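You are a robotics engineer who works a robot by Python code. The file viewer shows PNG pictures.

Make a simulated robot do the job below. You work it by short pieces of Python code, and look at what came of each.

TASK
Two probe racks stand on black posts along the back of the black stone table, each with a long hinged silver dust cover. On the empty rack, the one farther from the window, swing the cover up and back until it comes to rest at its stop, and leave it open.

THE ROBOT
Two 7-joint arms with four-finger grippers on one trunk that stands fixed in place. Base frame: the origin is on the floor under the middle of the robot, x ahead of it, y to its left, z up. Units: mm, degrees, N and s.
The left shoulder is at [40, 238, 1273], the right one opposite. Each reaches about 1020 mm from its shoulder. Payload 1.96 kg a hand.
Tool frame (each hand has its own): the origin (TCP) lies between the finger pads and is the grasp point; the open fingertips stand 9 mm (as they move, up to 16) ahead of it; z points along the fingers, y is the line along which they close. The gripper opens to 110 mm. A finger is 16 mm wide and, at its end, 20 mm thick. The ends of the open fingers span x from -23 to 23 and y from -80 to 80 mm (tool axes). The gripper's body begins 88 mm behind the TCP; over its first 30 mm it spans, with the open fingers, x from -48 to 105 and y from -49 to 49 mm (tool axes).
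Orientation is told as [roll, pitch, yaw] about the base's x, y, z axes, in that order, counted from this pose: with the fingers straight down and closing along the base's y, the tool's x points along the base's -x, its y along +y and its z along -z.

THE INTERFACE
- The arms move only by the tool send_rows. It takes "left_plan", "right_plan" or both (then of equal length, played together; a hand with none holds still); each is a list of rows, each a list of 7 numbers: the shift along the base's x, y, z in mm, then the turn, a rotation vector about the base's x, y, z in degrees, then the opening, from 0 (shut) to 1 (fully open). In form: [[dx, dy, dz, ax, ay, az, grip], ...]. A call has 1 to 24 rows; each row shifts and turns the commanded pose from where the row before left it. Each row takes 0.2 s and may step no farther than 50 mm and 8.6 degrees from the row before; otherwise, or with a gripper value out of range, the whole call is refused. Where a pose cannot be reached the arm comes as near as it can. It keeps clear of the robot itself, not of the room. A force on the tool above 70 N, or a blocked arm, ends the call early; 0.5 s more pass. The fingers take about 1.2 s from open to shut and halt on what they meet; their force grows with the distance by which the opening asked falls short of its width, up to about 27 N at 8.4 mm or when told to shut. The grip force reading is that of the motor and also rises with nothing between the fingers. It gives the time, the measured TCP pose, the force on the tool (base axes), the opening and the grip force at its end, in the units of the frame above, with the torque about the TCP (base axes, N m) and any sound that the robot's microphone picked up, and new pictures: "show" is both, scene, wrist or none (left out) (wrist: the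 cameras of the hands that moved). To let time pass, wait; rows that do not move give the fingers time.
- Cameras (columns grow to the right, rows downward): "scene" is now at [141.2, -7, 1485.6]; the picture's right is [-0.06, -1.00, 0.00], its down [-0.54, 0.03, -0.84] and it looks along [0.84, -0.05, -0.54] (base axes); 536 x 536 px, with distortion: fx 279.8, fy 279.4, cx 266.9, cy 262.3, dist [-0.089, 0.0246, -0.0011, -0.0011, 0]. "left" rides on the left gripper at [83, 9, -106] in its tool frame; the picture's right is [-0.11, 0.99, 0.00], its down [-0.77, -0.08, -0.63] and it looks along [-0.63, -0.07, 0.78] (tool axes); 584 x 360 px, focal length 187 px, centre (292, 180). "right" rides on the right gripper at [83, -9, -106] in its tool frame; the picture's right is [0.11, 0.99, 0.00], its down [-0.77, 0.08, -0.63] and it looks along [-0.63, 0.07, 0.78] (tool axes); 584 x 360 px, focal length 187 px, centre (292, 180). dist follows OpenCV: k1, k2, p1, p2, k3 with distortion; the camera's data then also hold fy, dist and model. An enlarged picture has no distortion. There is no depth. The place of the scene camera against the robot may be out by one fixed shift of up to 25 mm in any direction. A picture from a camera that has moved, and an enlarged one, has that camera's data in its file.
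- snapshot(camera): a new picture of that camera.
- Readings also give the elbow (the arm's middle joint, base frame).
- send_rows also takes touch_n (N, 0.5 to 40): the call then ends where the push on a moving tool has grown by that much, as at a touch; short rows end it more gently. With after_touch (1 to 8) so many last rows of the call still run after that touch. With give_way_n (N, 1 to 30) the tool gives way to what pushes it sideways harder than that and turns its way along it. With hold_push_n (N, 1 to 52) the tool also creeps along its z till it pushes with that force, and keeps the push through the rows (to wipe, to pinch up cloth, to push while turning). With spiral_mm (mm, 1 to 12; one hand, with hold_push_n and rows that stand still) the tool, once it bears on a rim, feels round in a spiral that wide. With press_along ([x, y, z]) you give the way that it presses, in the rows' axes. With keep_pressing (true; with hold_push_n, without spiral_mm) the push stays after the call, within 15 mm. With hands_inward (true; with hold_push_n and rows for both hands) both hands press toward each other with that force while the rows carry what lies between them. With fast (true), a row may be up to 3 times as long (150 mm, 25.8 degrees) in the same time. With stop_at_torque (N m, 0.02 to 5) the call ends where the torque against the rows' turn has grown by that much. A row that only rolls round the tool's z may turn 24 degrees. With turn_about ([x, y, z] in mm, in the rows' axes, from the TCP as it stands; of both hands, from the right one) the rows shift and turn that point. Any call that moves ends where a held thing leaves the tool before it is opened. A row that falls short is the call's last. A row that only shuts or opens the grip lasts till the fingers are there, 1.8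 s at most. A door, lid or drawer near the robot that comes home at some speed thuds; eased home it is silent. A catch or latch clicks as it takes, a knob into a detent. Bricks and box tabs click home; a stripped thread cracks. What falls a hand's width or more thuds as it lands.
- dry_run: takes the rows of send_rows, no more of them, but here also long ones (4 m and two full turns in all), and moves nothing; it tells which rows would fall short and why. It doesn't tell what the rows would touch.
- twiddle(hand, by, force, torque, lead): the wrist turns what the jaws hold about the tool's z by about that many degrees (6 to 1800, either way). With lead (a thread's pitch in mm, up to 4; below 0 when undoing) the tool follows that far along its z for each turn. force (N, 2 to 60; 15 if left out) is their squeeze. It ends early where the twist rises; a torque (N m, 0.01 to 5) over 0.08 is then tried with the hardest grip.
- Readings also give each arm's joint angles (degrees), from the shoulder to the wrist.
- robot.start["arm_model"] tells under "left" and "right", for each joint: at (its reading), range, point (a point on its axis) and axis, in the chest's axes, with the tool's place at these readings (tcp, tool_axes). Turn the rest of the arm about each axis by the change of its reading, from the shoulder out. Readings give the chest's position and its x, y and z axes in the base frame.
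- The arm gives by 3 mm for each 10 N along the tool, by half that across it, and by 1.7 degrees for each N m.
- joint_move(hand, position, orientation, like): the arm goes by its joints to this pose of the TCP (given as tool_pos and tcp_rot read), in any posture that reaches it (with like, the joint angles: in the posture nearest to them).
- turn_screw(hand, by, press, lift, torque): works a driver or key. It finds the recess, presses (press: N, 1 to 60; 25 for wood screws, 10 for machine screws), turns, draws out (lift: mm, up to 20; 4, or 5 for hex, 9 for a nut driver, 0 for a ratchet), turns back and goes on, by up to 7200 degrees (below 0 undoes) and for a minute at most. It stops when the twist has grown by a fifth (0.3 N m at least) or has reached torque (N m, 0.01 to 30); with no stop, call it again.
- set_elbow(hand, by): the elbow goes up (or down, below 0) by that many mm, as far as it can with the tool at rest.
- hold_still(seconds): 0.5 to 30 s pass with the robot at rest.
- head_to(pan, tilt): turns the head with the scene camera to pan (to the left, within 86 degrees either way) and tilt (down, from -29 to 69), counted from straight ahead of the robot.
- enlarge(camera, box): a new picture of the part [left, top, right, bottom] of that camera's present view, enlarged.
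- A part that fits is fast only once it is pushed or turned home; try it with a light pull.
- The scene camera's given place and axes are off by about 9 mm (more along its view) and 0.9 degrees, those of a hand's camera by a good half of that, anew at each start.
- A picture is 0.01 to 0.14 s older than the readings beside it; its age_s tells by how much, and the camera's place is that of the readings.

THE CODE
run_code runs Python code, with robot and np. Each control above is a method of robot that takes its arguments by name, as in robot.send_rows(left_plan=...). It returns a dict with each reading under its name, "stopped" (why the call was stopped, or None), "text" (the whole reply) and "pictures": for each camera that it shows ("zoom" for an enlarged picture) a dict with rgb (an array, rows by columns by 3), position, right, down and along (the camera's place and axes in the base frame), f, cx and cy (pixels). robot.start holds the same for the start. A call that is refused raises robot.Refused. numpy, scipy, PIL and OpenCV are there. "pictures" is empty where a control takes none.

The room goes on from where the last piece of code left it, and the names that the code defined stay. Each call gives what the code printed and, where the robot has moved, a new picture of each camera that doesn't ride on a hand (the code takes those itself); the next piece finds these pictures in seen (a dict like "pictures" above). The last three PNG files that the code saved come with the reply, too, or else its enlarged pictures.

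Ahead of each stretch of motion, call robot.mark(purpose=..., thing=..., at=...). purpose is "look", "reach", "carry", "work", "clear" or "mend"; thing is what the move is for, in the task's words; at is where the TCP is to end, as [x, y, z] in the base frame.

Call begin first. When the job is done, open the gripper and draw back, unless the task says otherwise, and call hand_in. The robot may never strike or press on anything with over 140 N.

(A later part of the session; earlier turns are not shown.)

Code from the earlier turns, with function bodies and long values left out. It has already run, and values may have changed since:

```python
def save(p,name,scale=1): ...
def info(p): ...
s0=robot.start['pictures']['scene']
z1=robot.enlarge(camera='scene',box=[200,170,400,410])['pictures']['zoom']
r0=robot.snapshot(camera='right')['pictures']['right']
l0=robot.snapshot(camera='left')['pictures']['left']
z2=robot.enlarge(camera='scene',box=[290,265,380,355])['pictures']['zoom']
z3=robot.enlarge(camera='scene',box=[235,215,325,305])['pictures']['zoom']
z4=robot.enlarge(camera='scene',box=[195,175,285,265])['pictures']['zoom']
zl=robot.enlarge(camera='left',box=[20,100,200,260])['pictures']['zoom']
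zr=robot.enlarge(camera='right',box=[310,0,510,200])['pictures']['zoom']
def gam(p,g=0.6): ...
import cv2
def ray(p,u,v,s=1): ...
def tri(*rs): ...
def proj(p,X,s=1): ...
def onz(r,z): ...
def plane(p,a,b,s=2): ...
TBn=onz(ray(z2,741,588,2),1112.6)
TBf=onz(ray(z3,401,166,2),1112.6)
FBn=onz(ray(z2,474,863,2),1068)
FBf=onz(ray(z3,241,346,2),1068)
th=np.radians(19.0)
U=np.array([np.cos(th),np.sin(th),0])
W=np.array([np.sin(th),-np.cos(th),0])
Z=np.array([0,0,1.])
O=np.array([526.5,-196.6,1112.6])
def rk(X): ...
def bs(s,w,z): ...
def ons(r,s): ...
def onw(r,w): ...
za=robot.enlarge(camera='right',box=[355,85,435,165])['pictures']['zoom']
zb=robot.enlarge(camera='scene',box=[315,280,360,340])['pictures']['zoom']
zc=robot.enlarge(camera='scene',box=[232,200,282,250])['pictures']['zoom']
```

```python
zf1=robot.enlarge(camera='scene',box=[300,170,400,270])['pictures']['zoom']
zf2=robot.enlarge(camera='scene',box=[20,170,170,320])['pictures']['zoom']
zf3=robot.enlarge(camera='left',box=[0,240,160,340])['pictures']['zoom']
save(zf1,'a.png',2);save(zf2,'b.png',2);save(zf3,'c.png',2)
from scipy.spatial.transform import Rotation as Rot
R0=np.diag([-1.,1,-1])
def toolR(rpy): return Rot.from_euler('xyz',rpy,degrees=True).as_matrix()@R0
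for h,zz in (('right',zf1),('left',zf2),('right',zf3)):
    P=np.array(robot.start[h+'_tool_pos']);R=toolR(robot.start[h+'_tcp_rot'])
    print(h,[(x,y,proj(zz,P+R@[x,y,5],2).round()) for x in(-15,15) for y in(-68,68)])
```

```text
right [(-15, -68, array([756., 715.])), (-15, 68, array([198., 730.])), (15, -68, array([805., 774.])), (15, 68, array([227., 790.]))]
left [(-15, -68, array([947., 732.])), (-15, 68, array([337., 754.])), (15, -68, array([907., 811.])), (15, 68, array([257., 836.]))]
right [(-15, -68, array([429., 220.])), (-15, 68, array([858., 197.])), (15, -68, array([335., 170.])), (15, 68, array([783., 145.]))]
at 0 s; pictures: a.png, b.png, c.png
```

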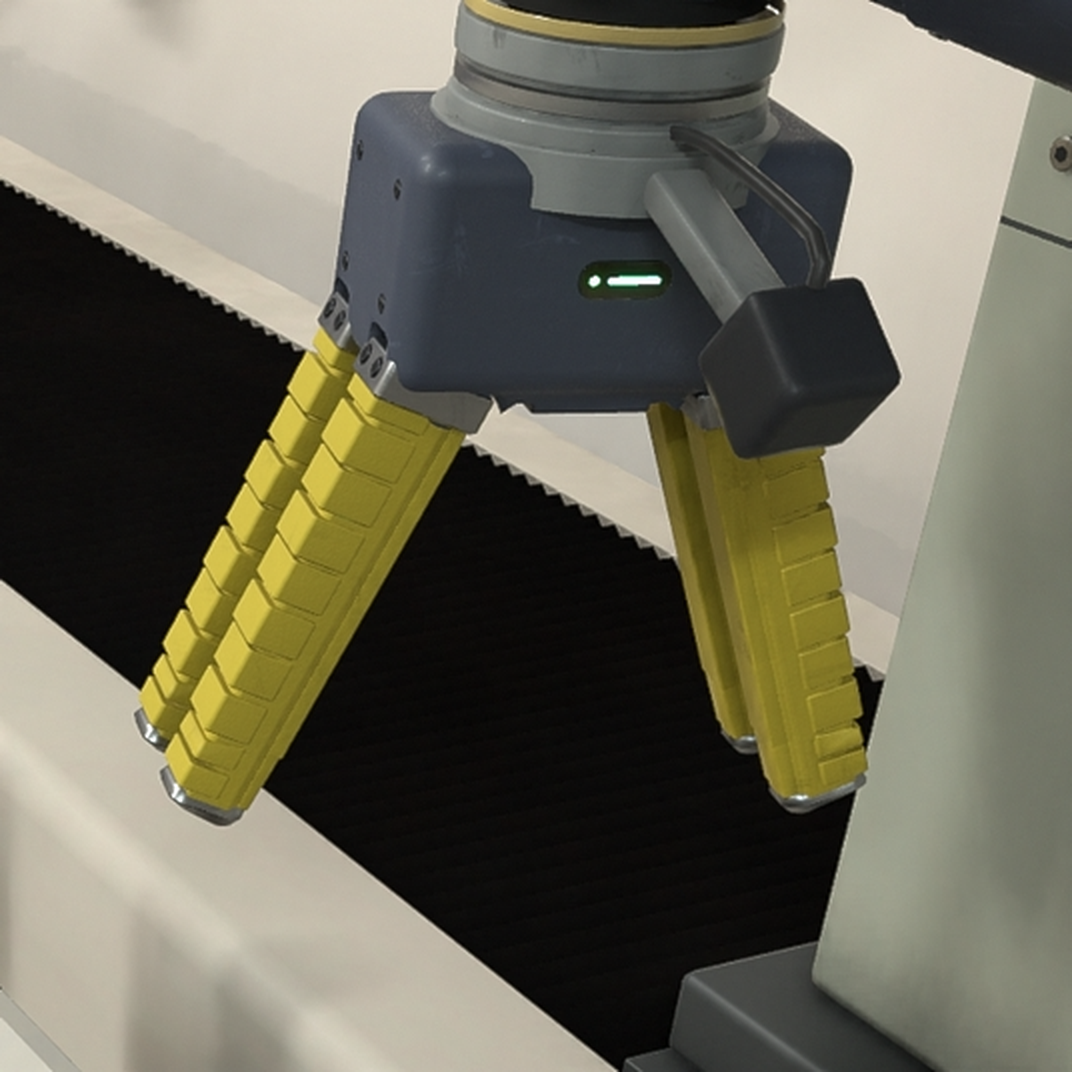

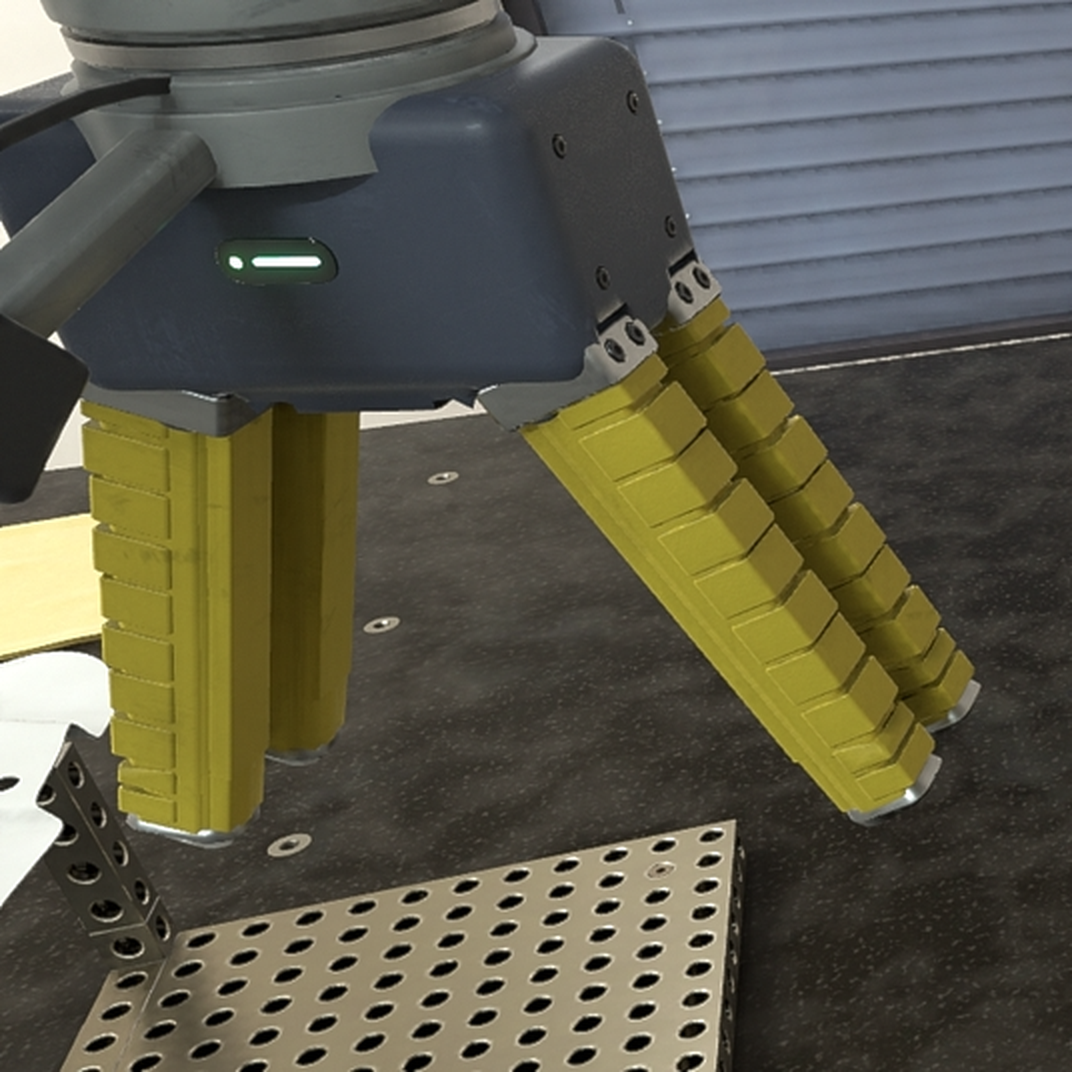

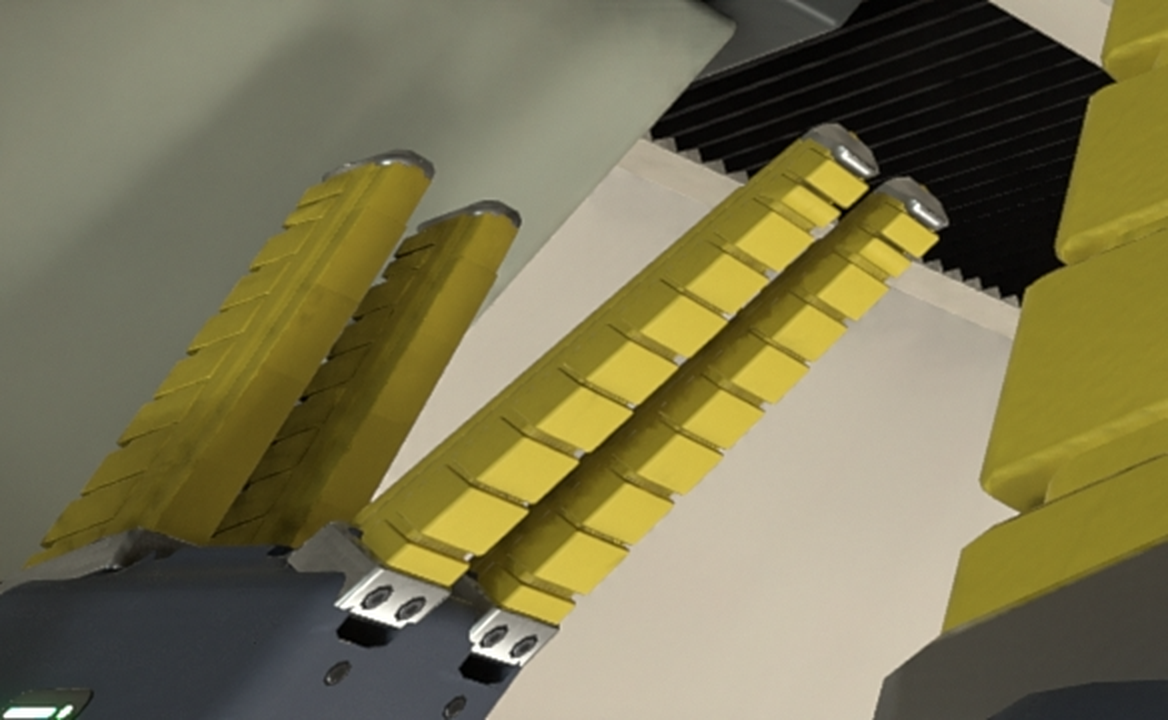

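```python
from scipy.optimize import least_squares
def adj(p,c):
    R=Rot.from_rotvec(np.radians(c[3:6])).as_matrix();q=dict(p)
    q['position']=p['position']+c[:3]
    for k in('right','down','along'):q[k]=R@p[k]
    return q
pics=dict(s0=(s0,'S',1),z1=(z1,'S',2),z2=(z2,'S',2),z3=(z3,'S',2),z4=(z4,'S',2),zf1=(zf1,'S',2),zf2=(zf2,'S',2),zl=(zl,'L',2),zf3=(zf3,'L',2),l0=(l0,'L',2),zr=(zr,'R',2),r0=(r0,'R',2))
gp=dict(up=[17,45,-135],lo=[17,45,-105],fo=[23,48,-92],fi=[13,48,-92],led=[30,5,-115],tip=[15,68,4],tipe=[22,68,4])
gobs=[('zf1','right','up',1,1,397,188,2),('zf1','right','up',-1,1,360,149,2),('zf1','right','lo',1,1,381,303,2),('zf1','right','lo',-1,1,346,260,2),
('zf1','right','fo',1,1,376,364,2),('zf1','right','fi',1,1,366,353,2),('zf1','right','fi',-1,1,340,319,2),('zf1','right','fo',-1,1,331,308,2),('zf1','right','led',1,1,595,281,2),
('zf1','right','tip',1,1,203,797,6),('zf1','right','tip',1,-1,815,785,6),
('zf2','left','up',1,-1,560,146,2),('zf2','left','up',-1,-1,633,101,2),('zf2','left','lo',1,-1,603,277,2),('zf2','left','lo',-1,-1,671,226,2),
('zf2','left','fo',1,-1,615,349,2),('zf2','left','fi',1,-1,635,333,2),('zf2','left','fi',-1,-1,684,292,2),('zf2','left','fo',-1,-1,702,277,2),('zf2','left','led',1,1,236,262,2),
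('zf2','left','tip',1,-1,893,790,6),('zf2','left','tip',1,1,195,822,6),
('zf3','right','lo',1,1,338,673,2),('zf3','right','lo',-1,1,455,708,2),('zf3','right','fo',1,1,376,597,2),('zf3','right','fi',1,1,411,608,2),('zf3','right','fi',-1,1,495,636,2),('zf3','right','fo',-1,1,524,645,2),('zf3','right','led',1,1,64,712,3),
('zf3','right','tip',1,1,840,147,6),('zf3','right','tip',-1,1,912,200,6),('zf3','right','tip',1,-1,380,170,6),('zf3','right','tip',-1,-1,470,220,6),
('l0','left','tipe',1,-1,383,321,4),('l0','left','tipe',1,1,805,273,4),('r0','right','tipe',1,-1,375,264,4),('r0','right','tipe',1,1,818,304,4)]
wobs=dict(nfoot=[('z1',617,940,4),('zl',768,130,4)],ffoot=[('z1',438,658,4),('zl',1015,393,4),('zr',346,461,4)],
dot4=[('z3',371,839,2),('zr',762,423,2)],dot3=[('z3',306,745,2),('zr',729,522,2)],dot2=[('z3',247,657,2),('zr',701,604,2)],shelf=[('z3',312,903,4),('zr',835,370,3)],
plate=[('zf2',736,821,2),('r0',1010,404,2)],i1=[('zf2',289,845,2),('r0',1127,413,1.5)],i2=[('zf2',381,625,2),('r0',1046,495,1.5)],i3=[('zf2',443,478,2),('r0',996,546,1.5)],
i4=[('z4',241,486,2),('l0',603,544,1.5),('r0',699,531,2)],ball=[('s0',398,443,1),('l0',55,95,2)],btn=[('s0',208,415,1),('l0',478,157,1.5)],
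FB=[('z2',474,863,4),('zl',340,199,2)],TB=[('z2',741,588,4),('zl',151,306,2)],FT=[('z2',474,798,4),('zl',320,214,2)],TF=[('z2',684,600,4),('zl',173,298,2)],
l1=[('z2',551,722,3),('zl',267,247,2)],l2=[('z2',622,654,3),('zl',214,277,2)],
col=[('zf1',813,975,6),('zf3',737,25,6),('zl',461,648,4)],colb=[('z2',815,57,4),('zf1',623,1060,4),('zl',569,606,3),('r0',468,313,3)])
wn=list(wobs);gn=list(gp)
x0=np.concatenate([np.zeros(18),np.zeros(12)]+[np.array(gp[k],float) for k in gn]+[tri(*[ray(pics[o[0]][0],o[1],o[2],pics[o[0]][2]) for o in wobs[k]])[0] for k in wn])
def unpack(x):
    C=dict(S=x[0:6],L=x[6:12],R=x[12:18]);H=dict(left=x[18:24],right=x[24:30])
    G={k:x[30+3*i:33+3*i] for i,k in enumerate(gn)};b=30+3*len(gn)
    return C,H,G,{k:x[b+3*i:b+3+3*i] for i,k in enumerate(wn)}
def res(x):
    C,H,G,Wp=unpack(x);P={k:adj(v[0],C[v[1]]) for k,v in pics.items()};r=[]
    r+=list(C['S']/[14,14,14,.6,.6,.6]);r+=list(C['L']/[3,3,3,.35,.35,.35]);r+=list(C['R']/[3,3,3,.35,.35,.35])
    for h in H:r+=list(H[h]/[.8,.8,.8,.2,.2,.2])
    r+=list((G['tip']-gp['tip'])/[1,2,2]);r+=list((G['tipe']-gp['tipe'])/[1.5,2,2])
    for pn,h,k,sx,sy,u,v,sg in gobs:
        X=np.array(robot.start[h+'_tool_pos'])+H[h][:3]+Rot.from_rotvec(np.radians(H[h][3:])).as_matrix()@toolR(robot.start[h+'_tcp_rot'])@(G[k]*[sx,sy,1])
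        r+=list((proj(P[pn],X,pics[pn][2])-[u,v])/sg)
    for k in wn:
        for pn,u,v,sg in wobs[k]: r+=list((proj(P[pn],Wp[k],pics[pn][2])-[u,v])/sg)
    return np.array(r)
sol=least_squares(res,x0,loss='soft_l1')
C,H,G,Wp=unpack(sol.x)
np.set_printoptions(suppress=True,precision=2,linewidth=150)
print(C,H,G,sep='\n');print(np.sqrt(np.mean(sol.fun**2)),np.abs(sol.fun).max())
for k in wn:print(k,Wp[k])
print(sol.fun.round(1))
```

```text
{'S': array([  1.01,   0.07, -10.42,  -0.41,  -0.84,  -0.11]), 'L': array([-2.43, -4.69,  2.12, -0.09,  0.05, -0.45]), 'R': array([ 3.71, -4.11, -3.44, -0.36, -0.46,  0.07])}
{'left': array([ 0.03,  0.01,  0.21, -0.06,  0.04,  0.01]), 'right': array([-0.07,  0.38, -0.14, -0.01,  0.02, -0.06])}
{'up': array([  14.37,   45.73, -134.56]), 'lo': array([  14.32,   45.68, -110.87]), 'fo': array([ 19.01,  46.26, -98.85]), 'fi': array([ 10.86,  46.27, -98.76]), 'led': array([  27.38,    6.26, -119.15]), 'tip': array([15.18, 71.09,  4.31]), 'tipe': array([22.56, 70.65,  3.24])}
2.2521921310611583 18.96673646446169
nfoot [ 596.4  -184.27  799.48]
ffoot [847.06 -94.59 803.1 ]
dot4 [ 715.22  -42.2  1051.18]
dot3 [ 751.11  -29.67 1051.32]
dot2 [ 787.08  -17.41 1051.67]
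shelf [ 696.93  -28.59 1048.73]
plate [1028.2   505.29  830.66]
i1 [1050.27  778.52  806.34]
i2 [1306.71  863.39  808.93]
i3 [1537.63  937.67  813.48]
i4 [1799.3   216.8   805.71]
ball [ 368.33 -267.84  933.88]
btn [468.27  95.1  895.22]
FB [ 504.15 -151.77 1077.92]
TB [ 518.27 -192.87 1121.56]
FT [ 506.05 -150.53 1089.24]
TF [ 516.44 -183.09 1121.07]
l1 [ 510.49 -162.71 1101.57]
l2 [ 513.61 -173.52 1113.13]
col [ 814.41 -375.79 1053.36]
colb [ 820.8  -329.5  1021.37]
[ 0.1  0.  -0.7 -0.7 -1.4 -0.2 -0.8 -1.6  0.7 -0.3  0.1 -1.3  1.2 -1.4 -1.1 -1.  -1.3  0.2  0.   0.   0.3 -0.3  0.2  0.  -0.1  0.5 -0.2 -0.1  0.1
 -0.3  0.2  1.5  0.2  0.4  1.3 -0.4  0.1  0.3 -0.1  0.2  0.2 -0.5 -0.3 -0.3  0.4  0.8  0.2 -0.1 -0.2 -0.  -0.4 -0.8  0.2 -0.2  0.   0.  -0.5 -0.3
 -0.  -0.4  0.  -0.   0.   0.  -0.3 -0.3  0.3  0.5  0.3  0.2  0.2 -0.1 -0.4 -0.1 -0.1  0.3  0.3  1.   0.4 -0.4  0.  -0.   0.2 -1.1  0.3  0.3 -0.3
  0.  -0.4 -0.4 -0.3  0.   0.2  0.2 -0.1 -0.2 -0.1 -0.3 -0.3  0.4  0.1  0.4  0.6 -1.   0.9  0.2  0.5 -0.2 -0.3  0.9  0.1 -0.3  0.1 -0.3 -0.4  0.1
 -0.6 -0.4 -0.   0.6  0.   0.   0.   0.  -0.  -0.1 -0.1 -0.1 -0.  -0.  -0.  -0.1 -0.1 -0.2 -0.1 -0.3 -0.  -0.1 -0.1 -0.4  0.1  0.3  0.1  0.6 -0.
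 -0.1 -0.  -0.2 -0.  -0.2 -0.  -0.6  0.3  0.5 16.8 18.7  0.6 19.   0.1 -0.2  0.1 -0.2 -0.1  0.1 -0.1  0.1  0.2 -0.7  0.2 -0.9 -0.1  0.4 -0.1  0.4
 -0.2  1.  -0.2  1.3 -0.1  0.5 -0.1  0.6 -0.1  0.4 -0.1  0.7  0.  -0.1  0.  -0.1  0.  -0.3  0.   0.  -0.  -0.5 -0.5 -0.4  0.2  0.1  0.  -0.5 -0.8
 -0.3]
at 0 s; pictures: none, as the robot has not moved
```

```python
wobs['i4']=[('z4',241,486,2),('r0',699,531,2)]
lobs=[('z2','FB',(0,262),(469,846)),('z2','FT',(0,213),(473,797)),('z2','TF',(112,0),(683,600)),('z2','TB',(143,0),(708,590)),
('z3','FB',(246,346),(825,1071)),('z3','FT',(245,308),(862,1071)),('z3','TF',(370,178),(1071,915)),('z3','TB',(393,175),(1071,880)),
('zl','FB',(343,202),(737,497)),('zl','TF',(174,298),(693,635)),
('zr','BB',(652,0),(565,535)),('zr','TB',(790,0),(645,562)),('zr','TF',(828,0),(668,600)),('zr','FT',(893,0),(682,650))]
n0=len(x0)
def cov(y):
    th=np.radians(y[0]);U=np.array([np.cos(th),np.sin(th),0]);W=np.array([np.sin(th),-np.cos(th),0])
    o=np.array([518.,-192,0])
    wf,wt,wb,zb,zf,zt=y[1:7]
    return U,W,{k:o+W*w+Z*z for k,(w,z) in dict(FB=(wf,zb),FT=(wf,zf),TF=(wt,zt),TB=(wb,zt),BB=(wb,zb)).items()}
def res2(x):
    r=list(res(x[:n0]));C,H,G,Wp=unpack(x[:n0]);y=x[n0:]
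    U,W,E=cov(y)
    for pn,k,a,b in lobs:
        p=adj(pics[pn][0],C[pics[pn][1]]);A=proj(p,E[k]+U*120,2);B=proj(p,E[k]+U*300,2);d=(B-A)/np.linalg.norm(B-A)
        for q in(a,b): e=np.array(q)-A;r.append((e[0]*d[1]-e[1]*d[0])/2.5)
    for k in('i1','i2','i3','i4'):r.append((Wp[k][2]-y[7])/1)
    r.append((Wp['dot4'][2]-Wp['dot2'][2])/.3)
    for k in('FB','FT','TF'):r.append((Wp[k]-Wp['TB'])@U/1)
    return np.array(r)
xx=sol.x.copy()
sol2=least_squares(res2,np.concatenate([xx,[19,-44,-10,-3,1078,1089,1120,800]]),loss='soft_l1')
C,H,G,Wp=unpack(sol2.x[:n0]);y=sol2.x[n0:]
print(C,G,y,sep='\n');print(np.sqrt(np.mean(sol2.fun**2)),np.abs(sol2.fun).max())
for k in wn:print(k,Wp[k])
print(sol2.fun[-36:].round(1))
cv=np.linalg.inv(sol2.jac.T@sol2.jac);print(np.sqrt(np.diag(cv))[n0:])
U,W,E=cov(y);O=Wp['TB'].copy()
for k in E:print(k,rk(E[k]))
for k in wn:print(k,rk(Wp[k]))
```

```text
{'S': array([ 0.49, -2.31, -9.89, -0.38, -0.81,  0.13]), 'L': array([-1.64, -3.96,  1.92, -0.34,  0.32, -0.48]), 'R': array([ 4.71, -3.14, -4.28, -0.41, -0.27, -0.29])}
{'up': array([  14.38,   45.91, -134.67]), 'lo': array([  14.35,   45.88, -110.89]), 'fo': array([ 19.03,  46.43, -98.85]), 'fi': array([ 10.88,  46.45, -98.77]), 'led': array([  27.38,    6.36, -119.24]), 'tip': array([15.26, 71.29,  4.15]), 'tipe': array([22.57, 70.05,  3.27])}
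[  19.09  -42.87   -8.91   -2.98 1080.35 1091.   1121.76  793.95]
1.402031521520499 19.705753706863675
nfoot [ 593.01 -183.02  804.33]
ffoot [846.4  -95.2  802.63]
dot4 [ 716.67  -41.97 1049.92]
dot3 [ 752.86  -29.3  1049.81]
dot2 [ 789.2   -16.88 1049.91]
shelf [ 698.37  -28.34 1047.52]
plate [1038.23  514.7   821.47]
i1 [1063.48  795.67  794.01]
i2 [1329.04  886.6   793.92]
i3 [1573.96  969.99  794.01]
i4 [1827.35  226.14  793.86]
ball [ 367.1  -267.19  937.49]
btn [466.6   94.24 896.52]
FB [ 503.5  -152.15 1078.9 ]
TB [ 518.   -193.24 1122.49]
FT [ 504.88 -150.78 1090.1 ]
TF [ 515.65 -183.31 1122.02]
l1 [ 509.81 -163.04 1102.47]
l2 [ 512.98 -173.83 1114.02]
col [ 810.97 -372.78 1055.78]
colb [ 817.85 -327.23 1023.67]
[ 0.8 -0.6 -0.   0.2 -0.5 -0.7 -0.6  0.8 -0.2 -1.  -0.3  0.4  0.3  0.2  0.2  1.   0.2  0.5  0.2 -3.8 -0.3 -0.2 -0.2 -0.5 -0.   3.5  0.1  0.4  0.1
 -0.   0.1 -0.1  0.  -0.3  1.5  1. ]
[0.25 1.32 1.33 1.33 2.03 2.05 1.93 8.26]
FB [  0.4 -44.  -42.1]
FT [  0.4 -44.  -31.5]
TF [  0.4 -10.1  -0.7]
TB [ 0.4 -4.2 -0.7]
BB [  0.4  -4.2 -42.1]
nfoot [  74.2   14.9 -318.2]
ffoot [ 342.4   14.8 -319.9]
dot4 [237.2 -78.  -72.6]
dot3 [275.6 -78.1 -72.7]
dot2 [314.  -77.9 -72.6]
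shelf [224.4 -96.8 -75. ]
plate [ 723.2 -498.8 -301. ]
i1 [ 838.9 -756.1 -328.5]
i2 [1119.6 -755.2 -328.6]
i3 [1378.4 -753.8 -328.5]
i4 [1374.5   32.  -328.6]
ball [-166.8   20.5 -185. ]
btn [  45.5 -288.5 -226. ]
FB [ -0.3 -43.6 -43.6]
TB [0. 0. 0.]
FT [  1.5 -44.4 -32.4]
TF [  1.  -10.2  -0.5]
l1 [  2.1 -31.2 -20. ]
l2 [  1.6 -20.   -8.5]
col [218.1 265.5 -66.7]
colb [239.5 224.7 -98.8]
at 0 s; pictures: none, as the robot has not moved
```

```python
P={k:adj(v[0],C[v[1]]) for k,v in pics.items()}
for k in wn:
    for pn,u,v,sg in wobs[k]:
        e=proj(P[pn],Wp[k],pics[pn][2])-[u,v]
        if np.abs(e).max()/sg>3: print('outlier',k,pn,e)
# beam: front-top edge from scene and right camera
def line2(pa,a,sa,pb,b,sb):
    o1,d1=ray(pa,*a,sa);o2,d2=ray(pb,*b,sb)
    A=np.array([[d1@W,-d2@W],[d1@Z,-d2@Z]]);t=np.linalg.solve(A,[(o2-o1)@W,(o2-o1)@Z]);return rk(o1+t[0]*d1)
print('beam edge',line2(P['z2'],(760,265),2,P['r0'],(520,200),2))
print('beam foot',rk(onz(ray(P['r0'],575,200,2),800)))
def rows_from(poses,p0,Rc):
    rows=[]
    for p,R,g in poses:
        rows.append([*(np.array(p)-p0),*np.degrees(Rot.from_matrix(R@Rc.T).as_rotvec()),g]);p0=np.array(p);Rc=R
    return [[float(v) for v in r] for r in rows]
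def RU(a): return Rot.from_rotvec(np.radians(a)*U).as_matrix()
p_now=np.array(robot.start['right_tool_pos']);R_now=toolR(robot.start['right_tcp_rot'])
for name,Rg in (('cam front',np.column_stack([-W,Z,U])),('cam back',np.column_stack([W,-Z,U]))):
    pg=bs(15,-22,-22)
    poses=[(bs(-32,-22,-22),Rg,.65),(pg,Rg,.65)]+[(O+RU(a)@(pg-O),RU(a)@Rg,.4) for a in (30,60,90,120,150)]
    for n in (1,len(poses)):
        r=robot.dry_run(right_plan=rows_from(poses[:n],p_now,R_now));print(name,r)
```

```text
outlier i4 r0 [ 3.23 39.41]
beam edge [172.  156.4 -99.5]
beam foot [ 238.5  143.6 -322.5]
cam front {'stopped': None, 'text': 'right hand would fall short: row 1 (row 1: joint 4 at its end (1 is at the shoulder); short by 55.0 mm and 23.0 degrees; no clear posture reaches the last pose from here; it does with the tool turned by [3.0, -10.0, 11.0] degrees about the base axes)', 'right hand would fall short': 'row 1 (row 1: joint 4 at its end (1 is at the shoulder); short by 55.0 mm and 23.0 degrees; no clear posture reaches the last pose from here; it does with the tool turned by [3.0, -10.0, 11.0] degrees about the base axes)', 'pictures': {}}
cam front {'stopped': None, 'text': 'right hand would fall short: row 1, 2, 3, 4, 5, 6, 7 (row 1: joint 4 at its end (1 is at the shoulder); short by 55.0 mm and 23.0 degrees; no clear posture reaches the last pose from here; it does with the tool turned by [4.0, -12.0, 7.0] degrees about the base axes)', 'right hand would fall short': 'row 1, 2, 3, 4, 5, 6, 7 (row 1: joint 4 at its end (1 is at the shoulder); short by 55.0 mm and 23.0 degrees; no clear posture reaches the last pose from here; it does with the tool turned by [4.0, -12.0, 7.0] degrees about the base axes)', 'pictures': {}}
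cam back {'stopped': None, 'text': 'right hand would fall short: row 1 (row 1: joint 4 at its end (1 is at the shoulder); short by 85.0 mm and 41.0 degrees; no clear posture reaches the last pose from here; it does with the tool turned by [5.0, -14.0, 0.0] degrees about the base axes)', 'right hand would fall short': 'row 1 (row 1: joint 4 at its end (1 is at the shoulder); short by 85.0 mm and 41.0 degrees; no clear posture reaches the last pose from here; it does with the tool turned by [5.0, -14.0, 0.0] degrees about the base axes)', 'pictures': {}}
cam back {'stopped': None, 'text': 'right hand would fall short: row 1, 2, 3, 4, 5, 6, 7 (row 1: joint 4 at its end (1 is at the shoulder); short by 85.0 mm and 41.0 degrees; no clear posture reaches the last pose from here; it does with the tool turned by [-2.0, 7.0, 13.0] degrees about the base axes)', 'right hand would fall short': 'row 1, 2, 3, 4, 5, 6, 7 (row 1: joint 4 at its end (1 is at the shoulder); short by 85.0 mm and 41.0 degrees; no clear posture reaches the last pose from here; it does with the tool turned by [-2.0, 7.0, 13.0] degrees about the base axes)', 'pictures': {}}
at 0 s; pictures: scene
```

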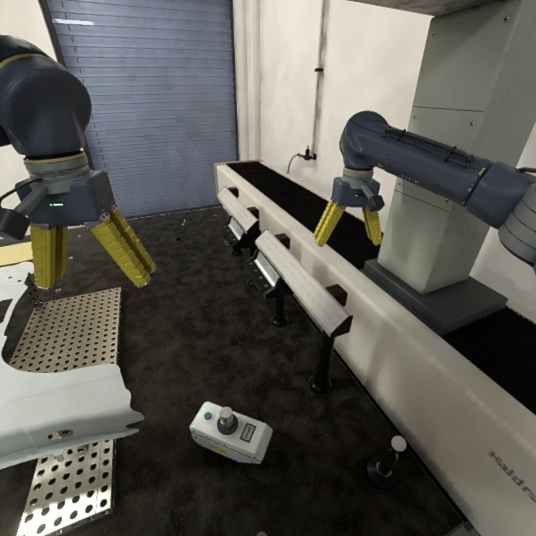

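```python
wobs['i4']=[('z4',241,486,2),('l0',603,544,2)]
sol2=least_squares(res2,sol2.x,loss='soft_l1')
C,H,G,Wp=unpack(sol2.x[:n0]);y=sol2.x[n0:]
print(C,y,np.abs(sol2.fun).max(),np.argmax(np.abs(sol2.fun)),len(sol2.fun))
U,W,E=cov(y);O=Wp['TB'].copy();print(O)
P={k:adj(v[0],C[v[1]]) for k,v in pics.items()}
for k in E:print(k,rk(E[k]))
for k in ('FB','FT','TF','nfoot','ffoot','ball','col','colb','shelf','i1','i4'):print(k,rk(Wp[k]))
AM=robot.start['arm_model'];CH=np.array(robot.start['chest position'])
def fk(h,q):
    m=AM[h];R=np.eye(3);t=np.zeros(3);pts=[];axs=[]
    for i in range(7):
        a=np.array(m['axis'][i]);a=a/np.linalg.norm(a);p=np.array(m['point'][i])
        pts.append(R@p+t+CH);axs.append(R@a)
        Ri=Rot.from_rotvec(a*np.radians(q[i]-m['at'][i])).as_matrix()
        t=t+R@(p-Ri@p);R=R@Ri
    return R@np.array(m['tcp'])+t+CH,R@np.array(m['tool_axes']).T,np.array(pts),np.array(axs)
q=np.array(AM['right']['at'])
for j4 in (120,130,135,140,144):
    q2=q.copy();q2[3]=j4;_,_,pts,_=fk('right',q2);print(j4,np.linalg.norm(pts[5]-pts[1]))
for j6 in (0,60,120,164):
    q2=q.copy();q2[5]=j6;p,R,pts,ax=fk('right',q2);print(j6,np.degrees(np.arccos(np.clip(ax[4]@R[:,2],-1,1))),np.linalg.norm(pts[5]-pts[3]),np.linalg.norm(pts[1]-pts[3]))
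```

```text
{'S': array([ 1.02, -1.19, -9.75, -0.4 , -0.79,  0.03]), 'L': array([-2.09, -4.52,  2.11, -0.24,  0.23, -0.42]), 'R': array([ 5.28, -3.7 , -4.24, -0.26, -0.03, -0.26])} [  19.01  -43.26   -9.21   -3.28 1080.54 1091.22 1121.79  798.53] 14.526776569838432 155 238
[ 518.23 -193.05 1122.3 ]
FB [  0.1 -44.3 -41.8]
FT [  0.1 -44.3 -31.1]
TF [  0.1 -10.3  -0.5]
TB [ 0.1 -4.3 -0.5]
BB [  0.1  -4.3 -41.8]
FB [ -0.3 -43.6 -43.5]
FT [  1.4 -44.5 -32.3]
TF [  1.  -10.2  -0.4]
nfoot [  75.    15.8 -319.8]
ffoot [ 341.3   13.6 -318.7]
ball [-166.7   21.3 -186. ]
col [219.3 267.  -67.6]
colb [239.9 225.2 -99.3]
shelf [223.5 -97.2 -74.3]
i1 [ 830.4 -752.3 -323.8]
i4 [1360.3   29.7 -323.7]
120 458.3450840538635
130 402.22791979382777
135 373.2447069477113
140 343.7743723751116
144 319.9264851001407
0 0.0 345.0837144809938 443.78180449405545
60 51.30820752936611 345.0837144809938 443.78180449405545
120 97.16363954883303 345.0837144809938 443.78180449405545
164 118.07365607554722 345.0837144809938 443.78180449405545
at 0 s; pictures: none, as the robot has not moved
```

```python
from scipy.spatial.transform import Slerp
def ik(h,q,p,R,it=30):
    q=np.array(q,float)
    for _ in range(it):
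        pc,Rc,pts,ax=fk(h,q)
        e=np.concatenate([(p-pc)/300,Rot.from_matrix(R@Rc.T).as_rotvec()])
        if np.linalg.norm(e)<1e-4:break
        J=np.vstack([np.cross(ax,pc-pts).T/300,ax.T])
        q+=np.degrees(J.T@np.linalg.solve(J@J.T+1e-4*np.eye(6),e))
    return q
def grasp_R(al,back):
    a=np.radians(al);z=np.cos(a)*U+np.sin(a)*W;yv=-Z if back else Z
    return np.column_stack([np.cross(yv,z),yv,z])
def bez(pts,t):
    pts=[np.array(p,float) for p in pts]
    while len(pts)>1:pts=[a+(b-a)*t for a,b in zip(pts,pts[1:])]
    return pts[0]
def plan_all(al,back,sg=20):
    Rg=grasp_R(al,back);sl=Slerp([0,1],Rot.from_matrix([R_now,Rg]))
    pre=bs(sg,45,-22);pg=bs(sg,-22,-22)
    poses=[(bez([p_now,bs(80,115,50),bs(sg,100,-22),pre],t),sl(t).as_matrix(),.65) for t in np.linspace(0,1,11)[1:]]
    poses+=[(pg,Rg,.65)]+[(O+RU(a)@(pg-O),RU(a)@Rg,.4) for a in range(15,166,15)]
    return poses
for al in (-18,):
  for back in (False,True):
    poses=plan_all(al,back);q=AM['right']['at'];print(al,back)
    for p,R,g in poses:
        q=ik('right',q,p,R);pts=fk('right',q)[2];print(q.round(0),'elbow',pts[3].round(0),rk(pts[3]).round(0),'wrist',rk(pts[5]).round(0))
    print(robot.dry_run(right_plan=rows_from(poses,p_now,R_now))['text'])
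```

```text
-18 False
[  96.   37.  -81.   77.  134. -116.   84.] elbow [ 411. -477. 1317.] [-194.  234.  194.] wrist [129. 138. 272.]
[  92.   45.  -76.   88.  129. -105.   86.] elbow [ 377. -526. 1291.] [-242.  269.  169.] wrist [ 73. 159. 258.]
[ 86.  51. -71.  98. 123. -94.  87.] elbow [ 340. -565. 1264.] [-290.  294.  142.] wrist [ 20. 175. 236.]
[ 79.  58. -66. 106. 117. -82.  87.] elbow [ 300. -597. 1238.] [-338.  310.  116.] wrist [-29. 186. 207.]
[ 72.  63. -62. 113. 110. -68.  87.] elbow [ 259. -620. 1217.] [-384.  320.   94.] wrist [-74. 191. 172.]
[ 63.  68. -59. 118. 101. -52.  87.] elbow [ 221. -637. 1201.] [-426.  323.   79.] wrist [-112.  190.  134.]
[ 55.  71. -57. 123.  87. -36.  92.] elbow [ 190. -648. 1189.] [-458.  323.   67.] wrist [-145.  181.   93.]
[ 44.  72. -52. 127.  64. -24. 107.] elbow [ 168. -650. 1168.] [-480.  318.   46.] wrist [-170.  166.   52.]
[ 27.  67. -39. 130.  37. -20. 128.] elbow [ 149. -638. 1114.] [-494.  301.   -8.] wrist [-187.  144.   14.]
[ 13.  57. -26. 131.  23. -21. 135.] elbow [ 127. -602. 1034.] [-503.  260.  -88.] wrist [-197.  115.  -22.]
[ 15.  48. -29. 137.  22. -35. 137.] elbow [ 146. -557.  983.] [-470.  223. -139.] wrist [-197.   48.  -22.]
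[ 11.  42. -24. 137.  23. -31. 143.] elbow [ 131. -527.  949.] [-475.  190. -174.] wrist [-197.   41.  -34.]
[  7.  36. -19. 137.  25. -30. 150.] elbow [ 117. -490.  916.] [-476.  150. -207.] wrist [-197.   31.  -43.]
[  5.  29. -15. 137.  27. -30. 156.] elbow [ 104. -445.  886.] [-474.  104. -236.] wrist [-197.   19.  -50.]
[  3.  21. -12. 137.  29. -31. 163.] elbow [  93. -394.  861.] [-468.   51. -261.] wrist [-197.    5.  -53.]
[  2.  13.  -8. 138.  32. -34. 170.] elbow [  85. -336.  843.] [-456.   -6. -280.] wrist [-197.   -9.  -52.]
[  1.   5.  -4. 139.  34. -38. 179.] elbow [  81. -274.  833.] [-440.  -66. -289.] wrist [-197.  -22.  -48.]
[  1.  -4.  -0. 140.  35. -43. 188.] elbow [  82. -211.  832.] [-418. -125. -290.] wrist [-197.  -34.  -41.]
[  2. -12.   4. 142.  37. -50. 198.] elbow [  90. -149.  842.] [-391. -181. -281.] wrist [-197.  -43.  -31.]
[  4. -20.   8. 143.  37. -57. 209.] elbow [103. -93. 859.] [-360. -230. -263.] wrist [-197.  -50.  -19.]
[  7. -27.  13. 144.  38. -65. 221.] elbow [121. -45. 882.] [-328. -269. -240.] wrist [-197.  -53.   -5.]
[ 11. -33.  18. 145.  38. -74. 234.] elbow [143.  -8. 909.] [-295. -297. -214.] wrist [-197.  -52.    9.]
right hand would fall short: row 18, 19, 20, 21, 22 (row 18: the arm would meet the robot's body; short by 4.0 mm and 7.0 degrees; no clear posture reaches the last pose from here; it does with the tool turned by [0.0, -15.0, 4.0] degrees about the base axes)
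-18 True
[  97.   35.  -84.   83.  126. -120.   79.] elbow [ 417. -466. 1325.] [-184.  225.  202.] wrist [124.  86. 271.]
[  95.   41.  -81.   99.  114. -117.   76.] elbow [ 394. -504. 1307.] [-218.  253.  184.] wrist [ 61.  64. 254.]
[  90.   46.  -78.  112.  102. -114.   71.] elbow [ 371. -534. 1282.] [-251.  275.  160.] wrist [  1.  48. 228.]
[  85.   51.  -76.  123.   87. -110.   64.] elbow [ 345. -561. 1253.] [-284.  291.  130.] wrist [-56.  40. 194.]
[  78.   55.  -73.  132.   71. -103.   54.] elbow [ 314. -584. 1222.] [-321.  303.  100.] wrist [-105.   40.  155.]
[ 70.  60. -73. 137.  52. -91.  42.] elbow [ 277. -606. 1198.] [-363.  312.   76.] wrist [-146.   46.  114.]
[ 63.  65. -74. 140.  32. -76.  32.] elbow [ 239. -625. 1184.] [-404.  317.   61.] wrist [-176.   59.   72.]
[ 58.  68. -75. 139.  11. -59.  25.] elbow [ 207. -638. 1177.] [-439.  320.   54.] wrist [-196.   76.   34.]
[ 52.  70. -75. 136. -11. -43.  22.] elbow [ 187. -645. 1171.] [-461.  319.   49.] wrist [-202.   95.    2.]
[ 47.  70. -71. 131. -35. -28.  26.] elbow [ 176. -645. 1159.] [-471.  316.   37.] wrist [-197.  115.  -22.]
[ 50.  64. -77. 137. -22. -41.  16.] elbow [ 218. -621. 1135.] [-423.  307.   12.] wrist [-197.   48.  -22.]
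[ 43.  61. -70. 137. -28. -41.  31.] elbow [ 210. -613. 1106.] [-428.  296.  -17.] wrist [-197.   41.  -34.]
[ 36.  59. -63. 137. -33. -42.  46.] elbow [ 201. -601. 1075.] [-433.  283.  -47.] wrist [-197.   31.  -43.]
[ 30.  55. -57. 137. -35. -43.  58.] elbow [ 193. -586. 1043.] [-436.  266.  -79.] wrist [-197.   19.  -50.]
[ 25.  51. -51. 137. -35. -45.  69.] elbow [ 184. -567. 1012.] [-438.  245. -110.] wrist [-197.    5.  -53.]
[ 21.  47. -46. 138. -33. -47.  78.] elbow [ 175. -544.  981.] [-439.  220. -141.] wrist [-197.   -9.  -52.]
[ 17.  42. -41. 139. -30. -50.  87.] elbow [ 167. -518.  952.] [-438.  192. -170.] wrist [-197.  -22.  -48.]
[ 15.  37. -37. 140. -25. -54.  94.] elbow [ 160. -488.  926.] [-435.  162. -196.] wrist [-197.  -34.  -41.]
[ 13.  31. -32. 142. -19. -58. 101.] elbow [ 154. -454.  903.] [-429.  129. -220.] wrist [-197.  -43.  -31.]
[ 12.  26. -28. 143. -12. -62. 107.] elbow [ 151. -418.  883.] [-420.   93. -239.] wrist [-197.  -50.  -19.]
[ 11.  20. -23. 144.  -4. -67. 114.] elbow [ 151. -380.  867.] [-408.   57. -255.] wrist [-197.  -53.   -5.]
[ 11.  14. -18. 145.   4. -74. 120.] elbow [ 153. -340.  856.] [-393.   20. -266.] wrist [-197.  -52.    9.]
right hand would fall short: row 21, 22 (row 21: joint 4 at its end (1 is at the shoulder); short by 2.0 mm and 4.0 degrees; no clear posture reaches the last pose from here; it does with the tool turned by [-1.0, -8.0, 13.0] degrees about the base axes)
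at 0 s; pictures: scene
```

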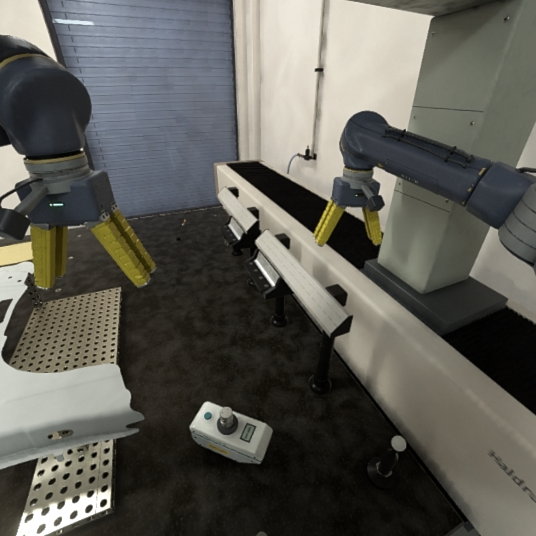

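```python
print('panel tip',tri(ray(P['s0'],143,418),ray(P['l0'],567,111,2)))
print('panel corner',tri(ray(P['s0'],118,366),ray(P['l0'],668,225,2)))
print('panel holes',tri(ray(P['s0'],60,435),ray(P['l0'],740,42,2)))
print('panel arch',tri(ray(P['s0'],10,366),ray(P['l0'],890,186,2)))
print('joystick',tri(ray(P['s0'],226,412),ray(P['l0'],424,148,2)))
pL=np.array(robot.start['left_tool_pos']);RL=toolR(robot.start['left_tcp_rot'])
print('left now',rk(pL))
def Rp(p):
    a=np.radians(p);z=np.cos(a)*W-np.sin(a)*Z;x=-U
    return np.column_stack([x,np.cross(z,x),z])
Kt=np.array([0,-21.,15.])
def poseK(s,w,z,p): return bs(s,w,z)-Rp(p)@Kt,Rp(p),0.0
def rot2(v,phi,h=(0,0)):
    a=np.radians(phi);d=np.array(v,float)-h
    return np.array(h)+[d[0]*np.cos(a)+d[1]*np.sin(a),-d[0]*np.sin(a)+d[1]*np.cos(a)]
pre=poseK(16,-75,-55,0)
sl=Slerp([0,1],Rot.from_matrix([RL,pre[1]]))
poses=[(bez([pL,bs(40,-210,-70),pre[0]],t),sl(t).as_matrix(),0) for t in np.linspace(0,1,9)[1:]]
poses+=[poseK(16,-29,-55,0)]+[poseK(16,*rot2((-30-6*a/135,-44),a),max(0,.45*(a-10))) for a in range(0,151,15)]
q=AM['left']['at']
for p,R,g in poses:
    q=ik('left',q,p,R);pts=fk('left',q)[2];print(q.round(0),'tcp',p.round(0),'elbow',pts[3].round(0),'wrist',pts[5].round(0))
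print(robot.dry_run(left_plan=rows_from(poses,pL,RL))['text'])
```

```text
panel tip (array([428.9, 202.7, 962.5]), [1.9, 1.9])
panel corner (array([536.8, 288.9, 975.6]), [1.5, 1.5])
panel holes (array([399.6, 346.8, 959.5]), [0.5, 0.5])
panel arch (array([ 501.2,  466.4, 1028.1]), [7.0, 7.0])
joystick (array([448.5,  53.2, 935.8]), [1.8, 1.8])
left now [  97.8 -399.8  126.8]
[ 101.   45.  -79.  119. -109.  111. -137.] tcp [ 482.  168. 1203.] elbow [ 366.  530. 1345.] wrist [ 474.  213. 1426.]
[  91.   45.  -74.  123. -110.   97. -126.] tcp [ 485.  122. 1163.] elbow [ 374.  529. 1286.] wrist [ 467.  209. 1373.]
[  80.   44.  -70.  126. -114.   84. -118.] tcp [ 487.   79. 1128.] elbow [ 375.  525. 1227.] wrist [ 460.  203. 1317.]
[  70.   43.  -67.  128. -120.   72. -110.] tcp [ 490.   38. 1100.] elbow [ 368.  517. 1168.] wrist [ 452.  195. 1261.]
[  60.   40.  -64.  128. -126.   60. -105.] tcp [ 493.   -1. 1078.] elbow [ 356.  502. 1108.] wrist [ 445.  183. 1204.]
[  50.   37.  -62.  126. -131.   48. -101.] tcp [ 496.  -37. 1061.] elbow [ 336.  480. 1049.] wrist [ 439.  165. 1148.]
[  42.   32.  -59.  123. -135.   36. -100.] tcp [ 500.  -71. 1051.] elbow [312. 449. 994.] wrist [ 434.  142. 1095.]
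[  35.   27.  -58.  118. -133.   23. -101.] tcp [ 504. -103. 1046.] elbow [289. 413. 951.] wrist [ 430.  113. 1046.]
[  36.   21.  -58.  113. -136.   25. -101.] tcp [ 519. -146. 1046.] elbow [306. 368. 943.] wrist [ 445.   69. 1046.]
[  37.   20.  -57.  114. -137.   27. -100.] tcp [ 519. -145. 1057.] elbow [308. 366. 944.] wrist [ 444.   70. 1057.]
[  37.   22.  -56.  117. -140.   32.  -99.] tcp [ 515. -134. 1067.] elbow [311. 375. 950.] wrist [ 441.   81. 1076.]
[  41.   22.  -55.  121. -144.   44.  -96.] tcp [ 511. -124. 1081.] elbow [330. 381. 970.] wrist [ 438.   89. 1117.]
[  47.   23.  -56.  123. -146.   55.  -94.] tcp [ 509. -118. 1098.] elbow [ 357.  385. 1000.] wrist [ 438.   89. 1160.]
[  53.   23.  -57.  124. -146.   64.  -92.] tcp [ 508. -116. 1115.] elbow [ 387.  382. 1038.] wrist [ 440.   83. 1202.]
[  61.   22.  -59.  124. -144.   73.  -91.] tcp [ 509. -117. 1132.] elbow [ 416.  374. 1081.] wrist [ 444.   71. 1243.]
[  68.   20.  -61.  121. -142.   80.  -91.] tcp [ 511. -123. 1148.] elbow [ 440.  358. 1125.] wrist [ 451.   51. 1282.]
[  74.   17.  -63.  117. -139.   86.  -92.] tcp [ 514. -132. 1162.] elbow [ 459.  337. 1168.] wrist [ 460.   26. 1317.]
[  80.   14.  -66.  112. -135.   92.  -93.] tcp [ 518. -144. 1173.] elbow [ 472.  312. 1208.] wrist [ 470.   -4. 1346.]
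[  85.   10.  -68.  106. -132.   96.  -96.] tcp [ 523. -158. 1180.] elbow [ 480.  283. 1244.] wrist [ 482.  -38. 1369.]
[  89.    6.  -71.  100. -129.  100.  -99.] tcp [ 528. -173. 1183.] elbow [ 483.  252. 1276.] wrist [ 495.  -75. 1386.]
every row is in reach
at 0 s; pictures: scene
```

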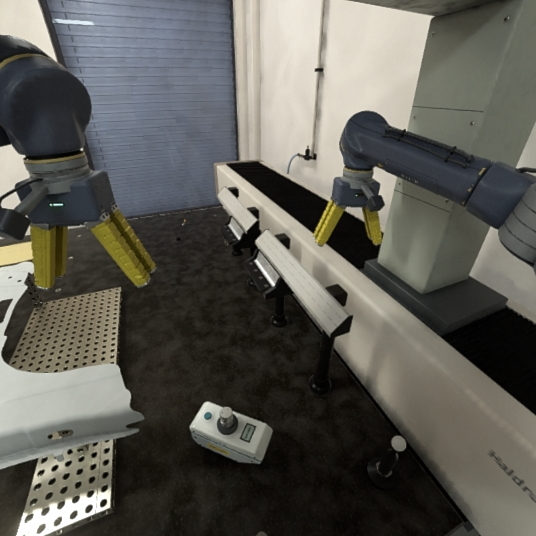

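```python
def ik_elbow(h,q,p,R,ez):
    def f(q):
        pc,Rc,pts,ax=fk(h,q)
        return np.concatenate([p-pc,300*Rot.from_matrix(R@Rc.T).as_rotvec(),[pts[3][2]-ez]])
    return least_squares(f,np.array(q,float)).x
stand=poseK(16,-105,-52,3)
sl=Slerp([0,1],Rot.from_matrix([RL,stand[1]]))
q0=np.array(AM['left']['at']);q=q0.copy()
for t in np.linspace(0,1,21):
    q=ik_elbow('left',q,pL+(stand[0]-pL)*t,sl(t).as_matrix(),1407+(1240-1407)*t)
qs=q.copy();print(qs,stand[0])
for t in np.linspace(0,1,11):
    p,R,pts,ax=fk('left',q0+(qs-q0)*t)
    tips=[p+R@[x,yv,5] for x in(-23,23) for yv in(-80,80)]
    print(p.round(0),'elbow',pts[3].round(0),'wrist',pts[5].round(0),'low tip',min(v[2] for v in tips).round(0),'max w',max(rk(v)[1] for v in tips))
for p,R,g in poses[7:]:
    q=ik('left',q,p,R);pts=fk('left',q)[2];print(q.round(0),'elbow',pts[3].round(0))
def rpy(R): return Rot.from_matrix(R@R0.T).as_euler('xyz',degrees=True)
print(rpy(stand[1]))
```

```text
[  87.96   30.19 -125.4   122.36 -253.7    43.06   36.25] [ 493.92  -73.37 1050.12]
[ 481.  217. 1249.] elbow [ 348.  528. 1408.] wrist [ 481.  217. 1477.] low tip 1244.0 max w -316.7
[ 550.  219. 1213.] elbow [ 361.  519. 1394.] wrist [ 493.  203. 1434.] low tip 1202.0 max w -297.5
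[ 611.  215. 1191.] elbow [ 373.  510. 1380.] wrist [ 501.  190. 1390.] low tip 1167.0 max w -273.4
[ 660.  202. 1180.] elbow [ 385.  501. 1365.] wrist [ 505.  178. 1345.] low tip 1137.0 max w -244.7
[ 693.  177. 1174.] elbow [ 395.  492. 1349.] wrist [ 504.  168. 1301.] low tip 1114.0 max w -213.0
[ 708.  139. 1170.] elbow [ 405.  483. 1332.] wrist [ 499.  160. 1257.] low tip 1097.0 max w -179.9
[ 703.   92. 1162.] elbow [ 413.  474. 1315.] wrist [ 490.  153. 1214.] low tip 1082.0 max w -149.5
[ 677.   41. 1147.] elbow [ 420.  465. 1297.] wrist [ 477.  148. 1173.] low tip 1064.0 max w -125.5
[ 630.   -8. 1123.] elbow [ 426.  455. 1278.] wrist [ 461.  144. 1134.] low tip 1040.0 max w -110.7
[ 568.  -48. 1091.] elbow [ 431.  446. 1259.] wrist [ 442.  142. 1097.] low tip 1008.0 max w -106.2
[ 494.  -73. 1050.] elbow [ 435.  437. 1240.] wrist [ 420.  142. 1062.] low tip 970.0 max w -111.9
[  85.   27. -123.  118. -256.   45.   37.] elbow [ 444.  412. 1218.]
[  85.   21. -122.  113. -253.   45.   37.] elbow [ 460.  368. 1217.]
[  86.   21. -121.  114. -251.   45.   37.] elbow [ 461.  370. 1227.]
[  89.   22. -123.  117. -248.   44.   35.] elbow [ 460.  379. 1250.]
[  97.   22. -126.  121. -237.   42.   34.] elbow [ 460.  376. 1306.]
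[ 106.   20. -130.  123. -227.   39.   34.] elbow [ 454.  365. 1367.]
[ 114.   17. -133.  124. -218.   34.   37.] elbow [ 442.  345. 1427.]
[ 121.   14. -134.  124. -210.   27.   41.] elbow [ 423.  320. 1481.]
[ 128.   10. -136.  121. -203.   18.   46.] elbow [ 401.  291. 1525.]
[ 133.    5. -137.  117. -196.    8.   52.] elbow [ 378.  257. 1559.]
[ 137.    1. -137.  112. -190.   -3.   57.] elbow [ 358.  221. 1582.]
[ 140.   -4. -138.  106. -185.  -14.   62.] elbow [ 342.  183. 1594.]
[ 141.   -9. -139.   99. -181.  -26.   67.] elbow [ 331.  145. 1595.]
[-87.     0.    19.01]
at 0 s; pictures: none, as the robot has not moved
```

```python
rng=np.array(AM['left']['range'])
def wrap(q): return (np.array(q)+180)%360-180
def RZ(a): return Rot.from_rotvec([0,0,np.radians(a)]).as_matrix()
pk,Rk,_=poseK(16,-40,-52,0)
for roll in (0,90,-90):
  for yaw in (0,25):
    R=RZ(yaw)@Rk@Rot.from_rotvec([0,0,np.radians(roll)]).as_matrix()
    print('roll',roll,'yaw',yaw,'toolx',R[:,0],'total turn',np.degrees(Rot.from_matrix(R@RL.T).magnitude()).round())
    for ez in (1100,1170,1240):
        out=[]
        for seed in ([80,30,-110,120,-100,40,-100],[80,30,-110,120,-100,-40,-100],[80,30,-110,120,80,40,60],[80,30,-110,120,80,-40,60]):
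            q=wrap(ik_elbow('left',seed,pk,R,ez)).round(0)
            if not any(np.abs(q-o).max()<3 for o in out):out.append(q)
        print('  ',fk('left',out[0])[2][3].round(0),*out)
```

```text
roll 0 yaw 0 toolx [-0.95 -0.33  0.  ] total turn 91.0
   [ 407.  416. 1099.] [ 65.  28. -95. 115. 129.  22.  13.] [  65.   28.  -95.  115.  -39.  -22. -156.]
   [ 438.  404. 1169.] [  77.   26. -111.  115.  -49.  -35. -132.] [  77.   26. -111.  115.  113.   35.   31.]
   [ 464.  364. 1239.] [  88.   20. -126.  115.  -49.  -49. -116.] [  88.   20. -126.  115.  105.   49.   39.]
roll 0 yaw 25 toolx [-0.72 -0.69  0.  ] total turn 98.0
   [ 429.  359. 1099.] [  67.   20. -104.  123.  127.   72.  -13.] [  67.   20. -104.  123.  -13.  -72. -154.]
   [ 461.  331. 1168.] [  78.   16. -117.  123.  122.   82.   -4.] [  78.   16. -117.  123.  -11.  -82. -137.]
   [ 479.  289. 1237.] [  88.   10. -129.  123.   -6.  -92. -120.] [  88.   10. -129.  123.  119.   92.    5.]
roll 90 yaw 0 toolx [-0. -0. -1.] total turn 110.0
   [ 407.  416. 1099.] [ 65.  28. -95. 115. -39. -22. 114.] [ 65.  28. -95. 115. 129.  22. -77.]
   [ 438.  404. 1169.] [  77.   26. -111.  115.  113.   35.  -59.] [  77.   26. -111.  115.  -49.  -35.  138.]
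   [ 464.  364. 1239.] [  88.   20. -126.  115.  105.   49.  -51.] [  88.   20. -126.  115.  -49.  -49.  154.]
roll 90 yaw 25 toolx [-0. -0. -1.] total turn 99.0
   [ 429.  359. 1099.] [  67.   20. -104.  123.  127.   72. -103.] [  67.   20. -104.  123.  -13.  -72.  116.]
   [ 461.  331. 1168.] [  78.   16. -117.  123.  122.   82.  -94.] [  78.   16. -117.  123.  -11.  -82.  133.]
   [ 479.  289. 1237.] [  88.   10. -129.  123.  119.   92.  -85.] [  88.   10. -129.  123.   -6.  -92.  150.]
roll -90 yaw 0 toolx [-0. -0.  1.] total turn 131.0
   [ 407.  416. 1099.] [ 65.  28. -95. 115. -39. -22. -66.] [ 65.  28. -95. 115. 129.  22. 103.]
   [ 438.  404. 1169.] [  77.   26. -111.  115.  -49.  -35.  -42.] [  77.   26. -111.  115.  113.   35.  121.]
   [ 464.  364. 1239.] [  88.   20. -126.  115.  -49.  -49.  -26.] [  88.   20. -126.  115.  105.   49.  129.]
roll -90 yaw 25 toolx [-0. -0.  1.] total turn 148.0
   [ 429.  359. 1099.] [  67.   20. -104.  123.  -13.  -72.  -64.] [  67.   20. -104.  123.  127.   72.   77.]
   [ 461.  331. 1168.] [  78.   16. -117.  123.  -11.  -82.  -47.] [  78.   16. -117.  123.  122.   82.   86.]
   [ 479.  289. 1237.] [  88.   10. -129.  123.   -6.  -92.  -30.] [  88.   10. -129.  123.  119.   92.   95.]
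at 0 s; pictures: none, as the robot has not moved
```

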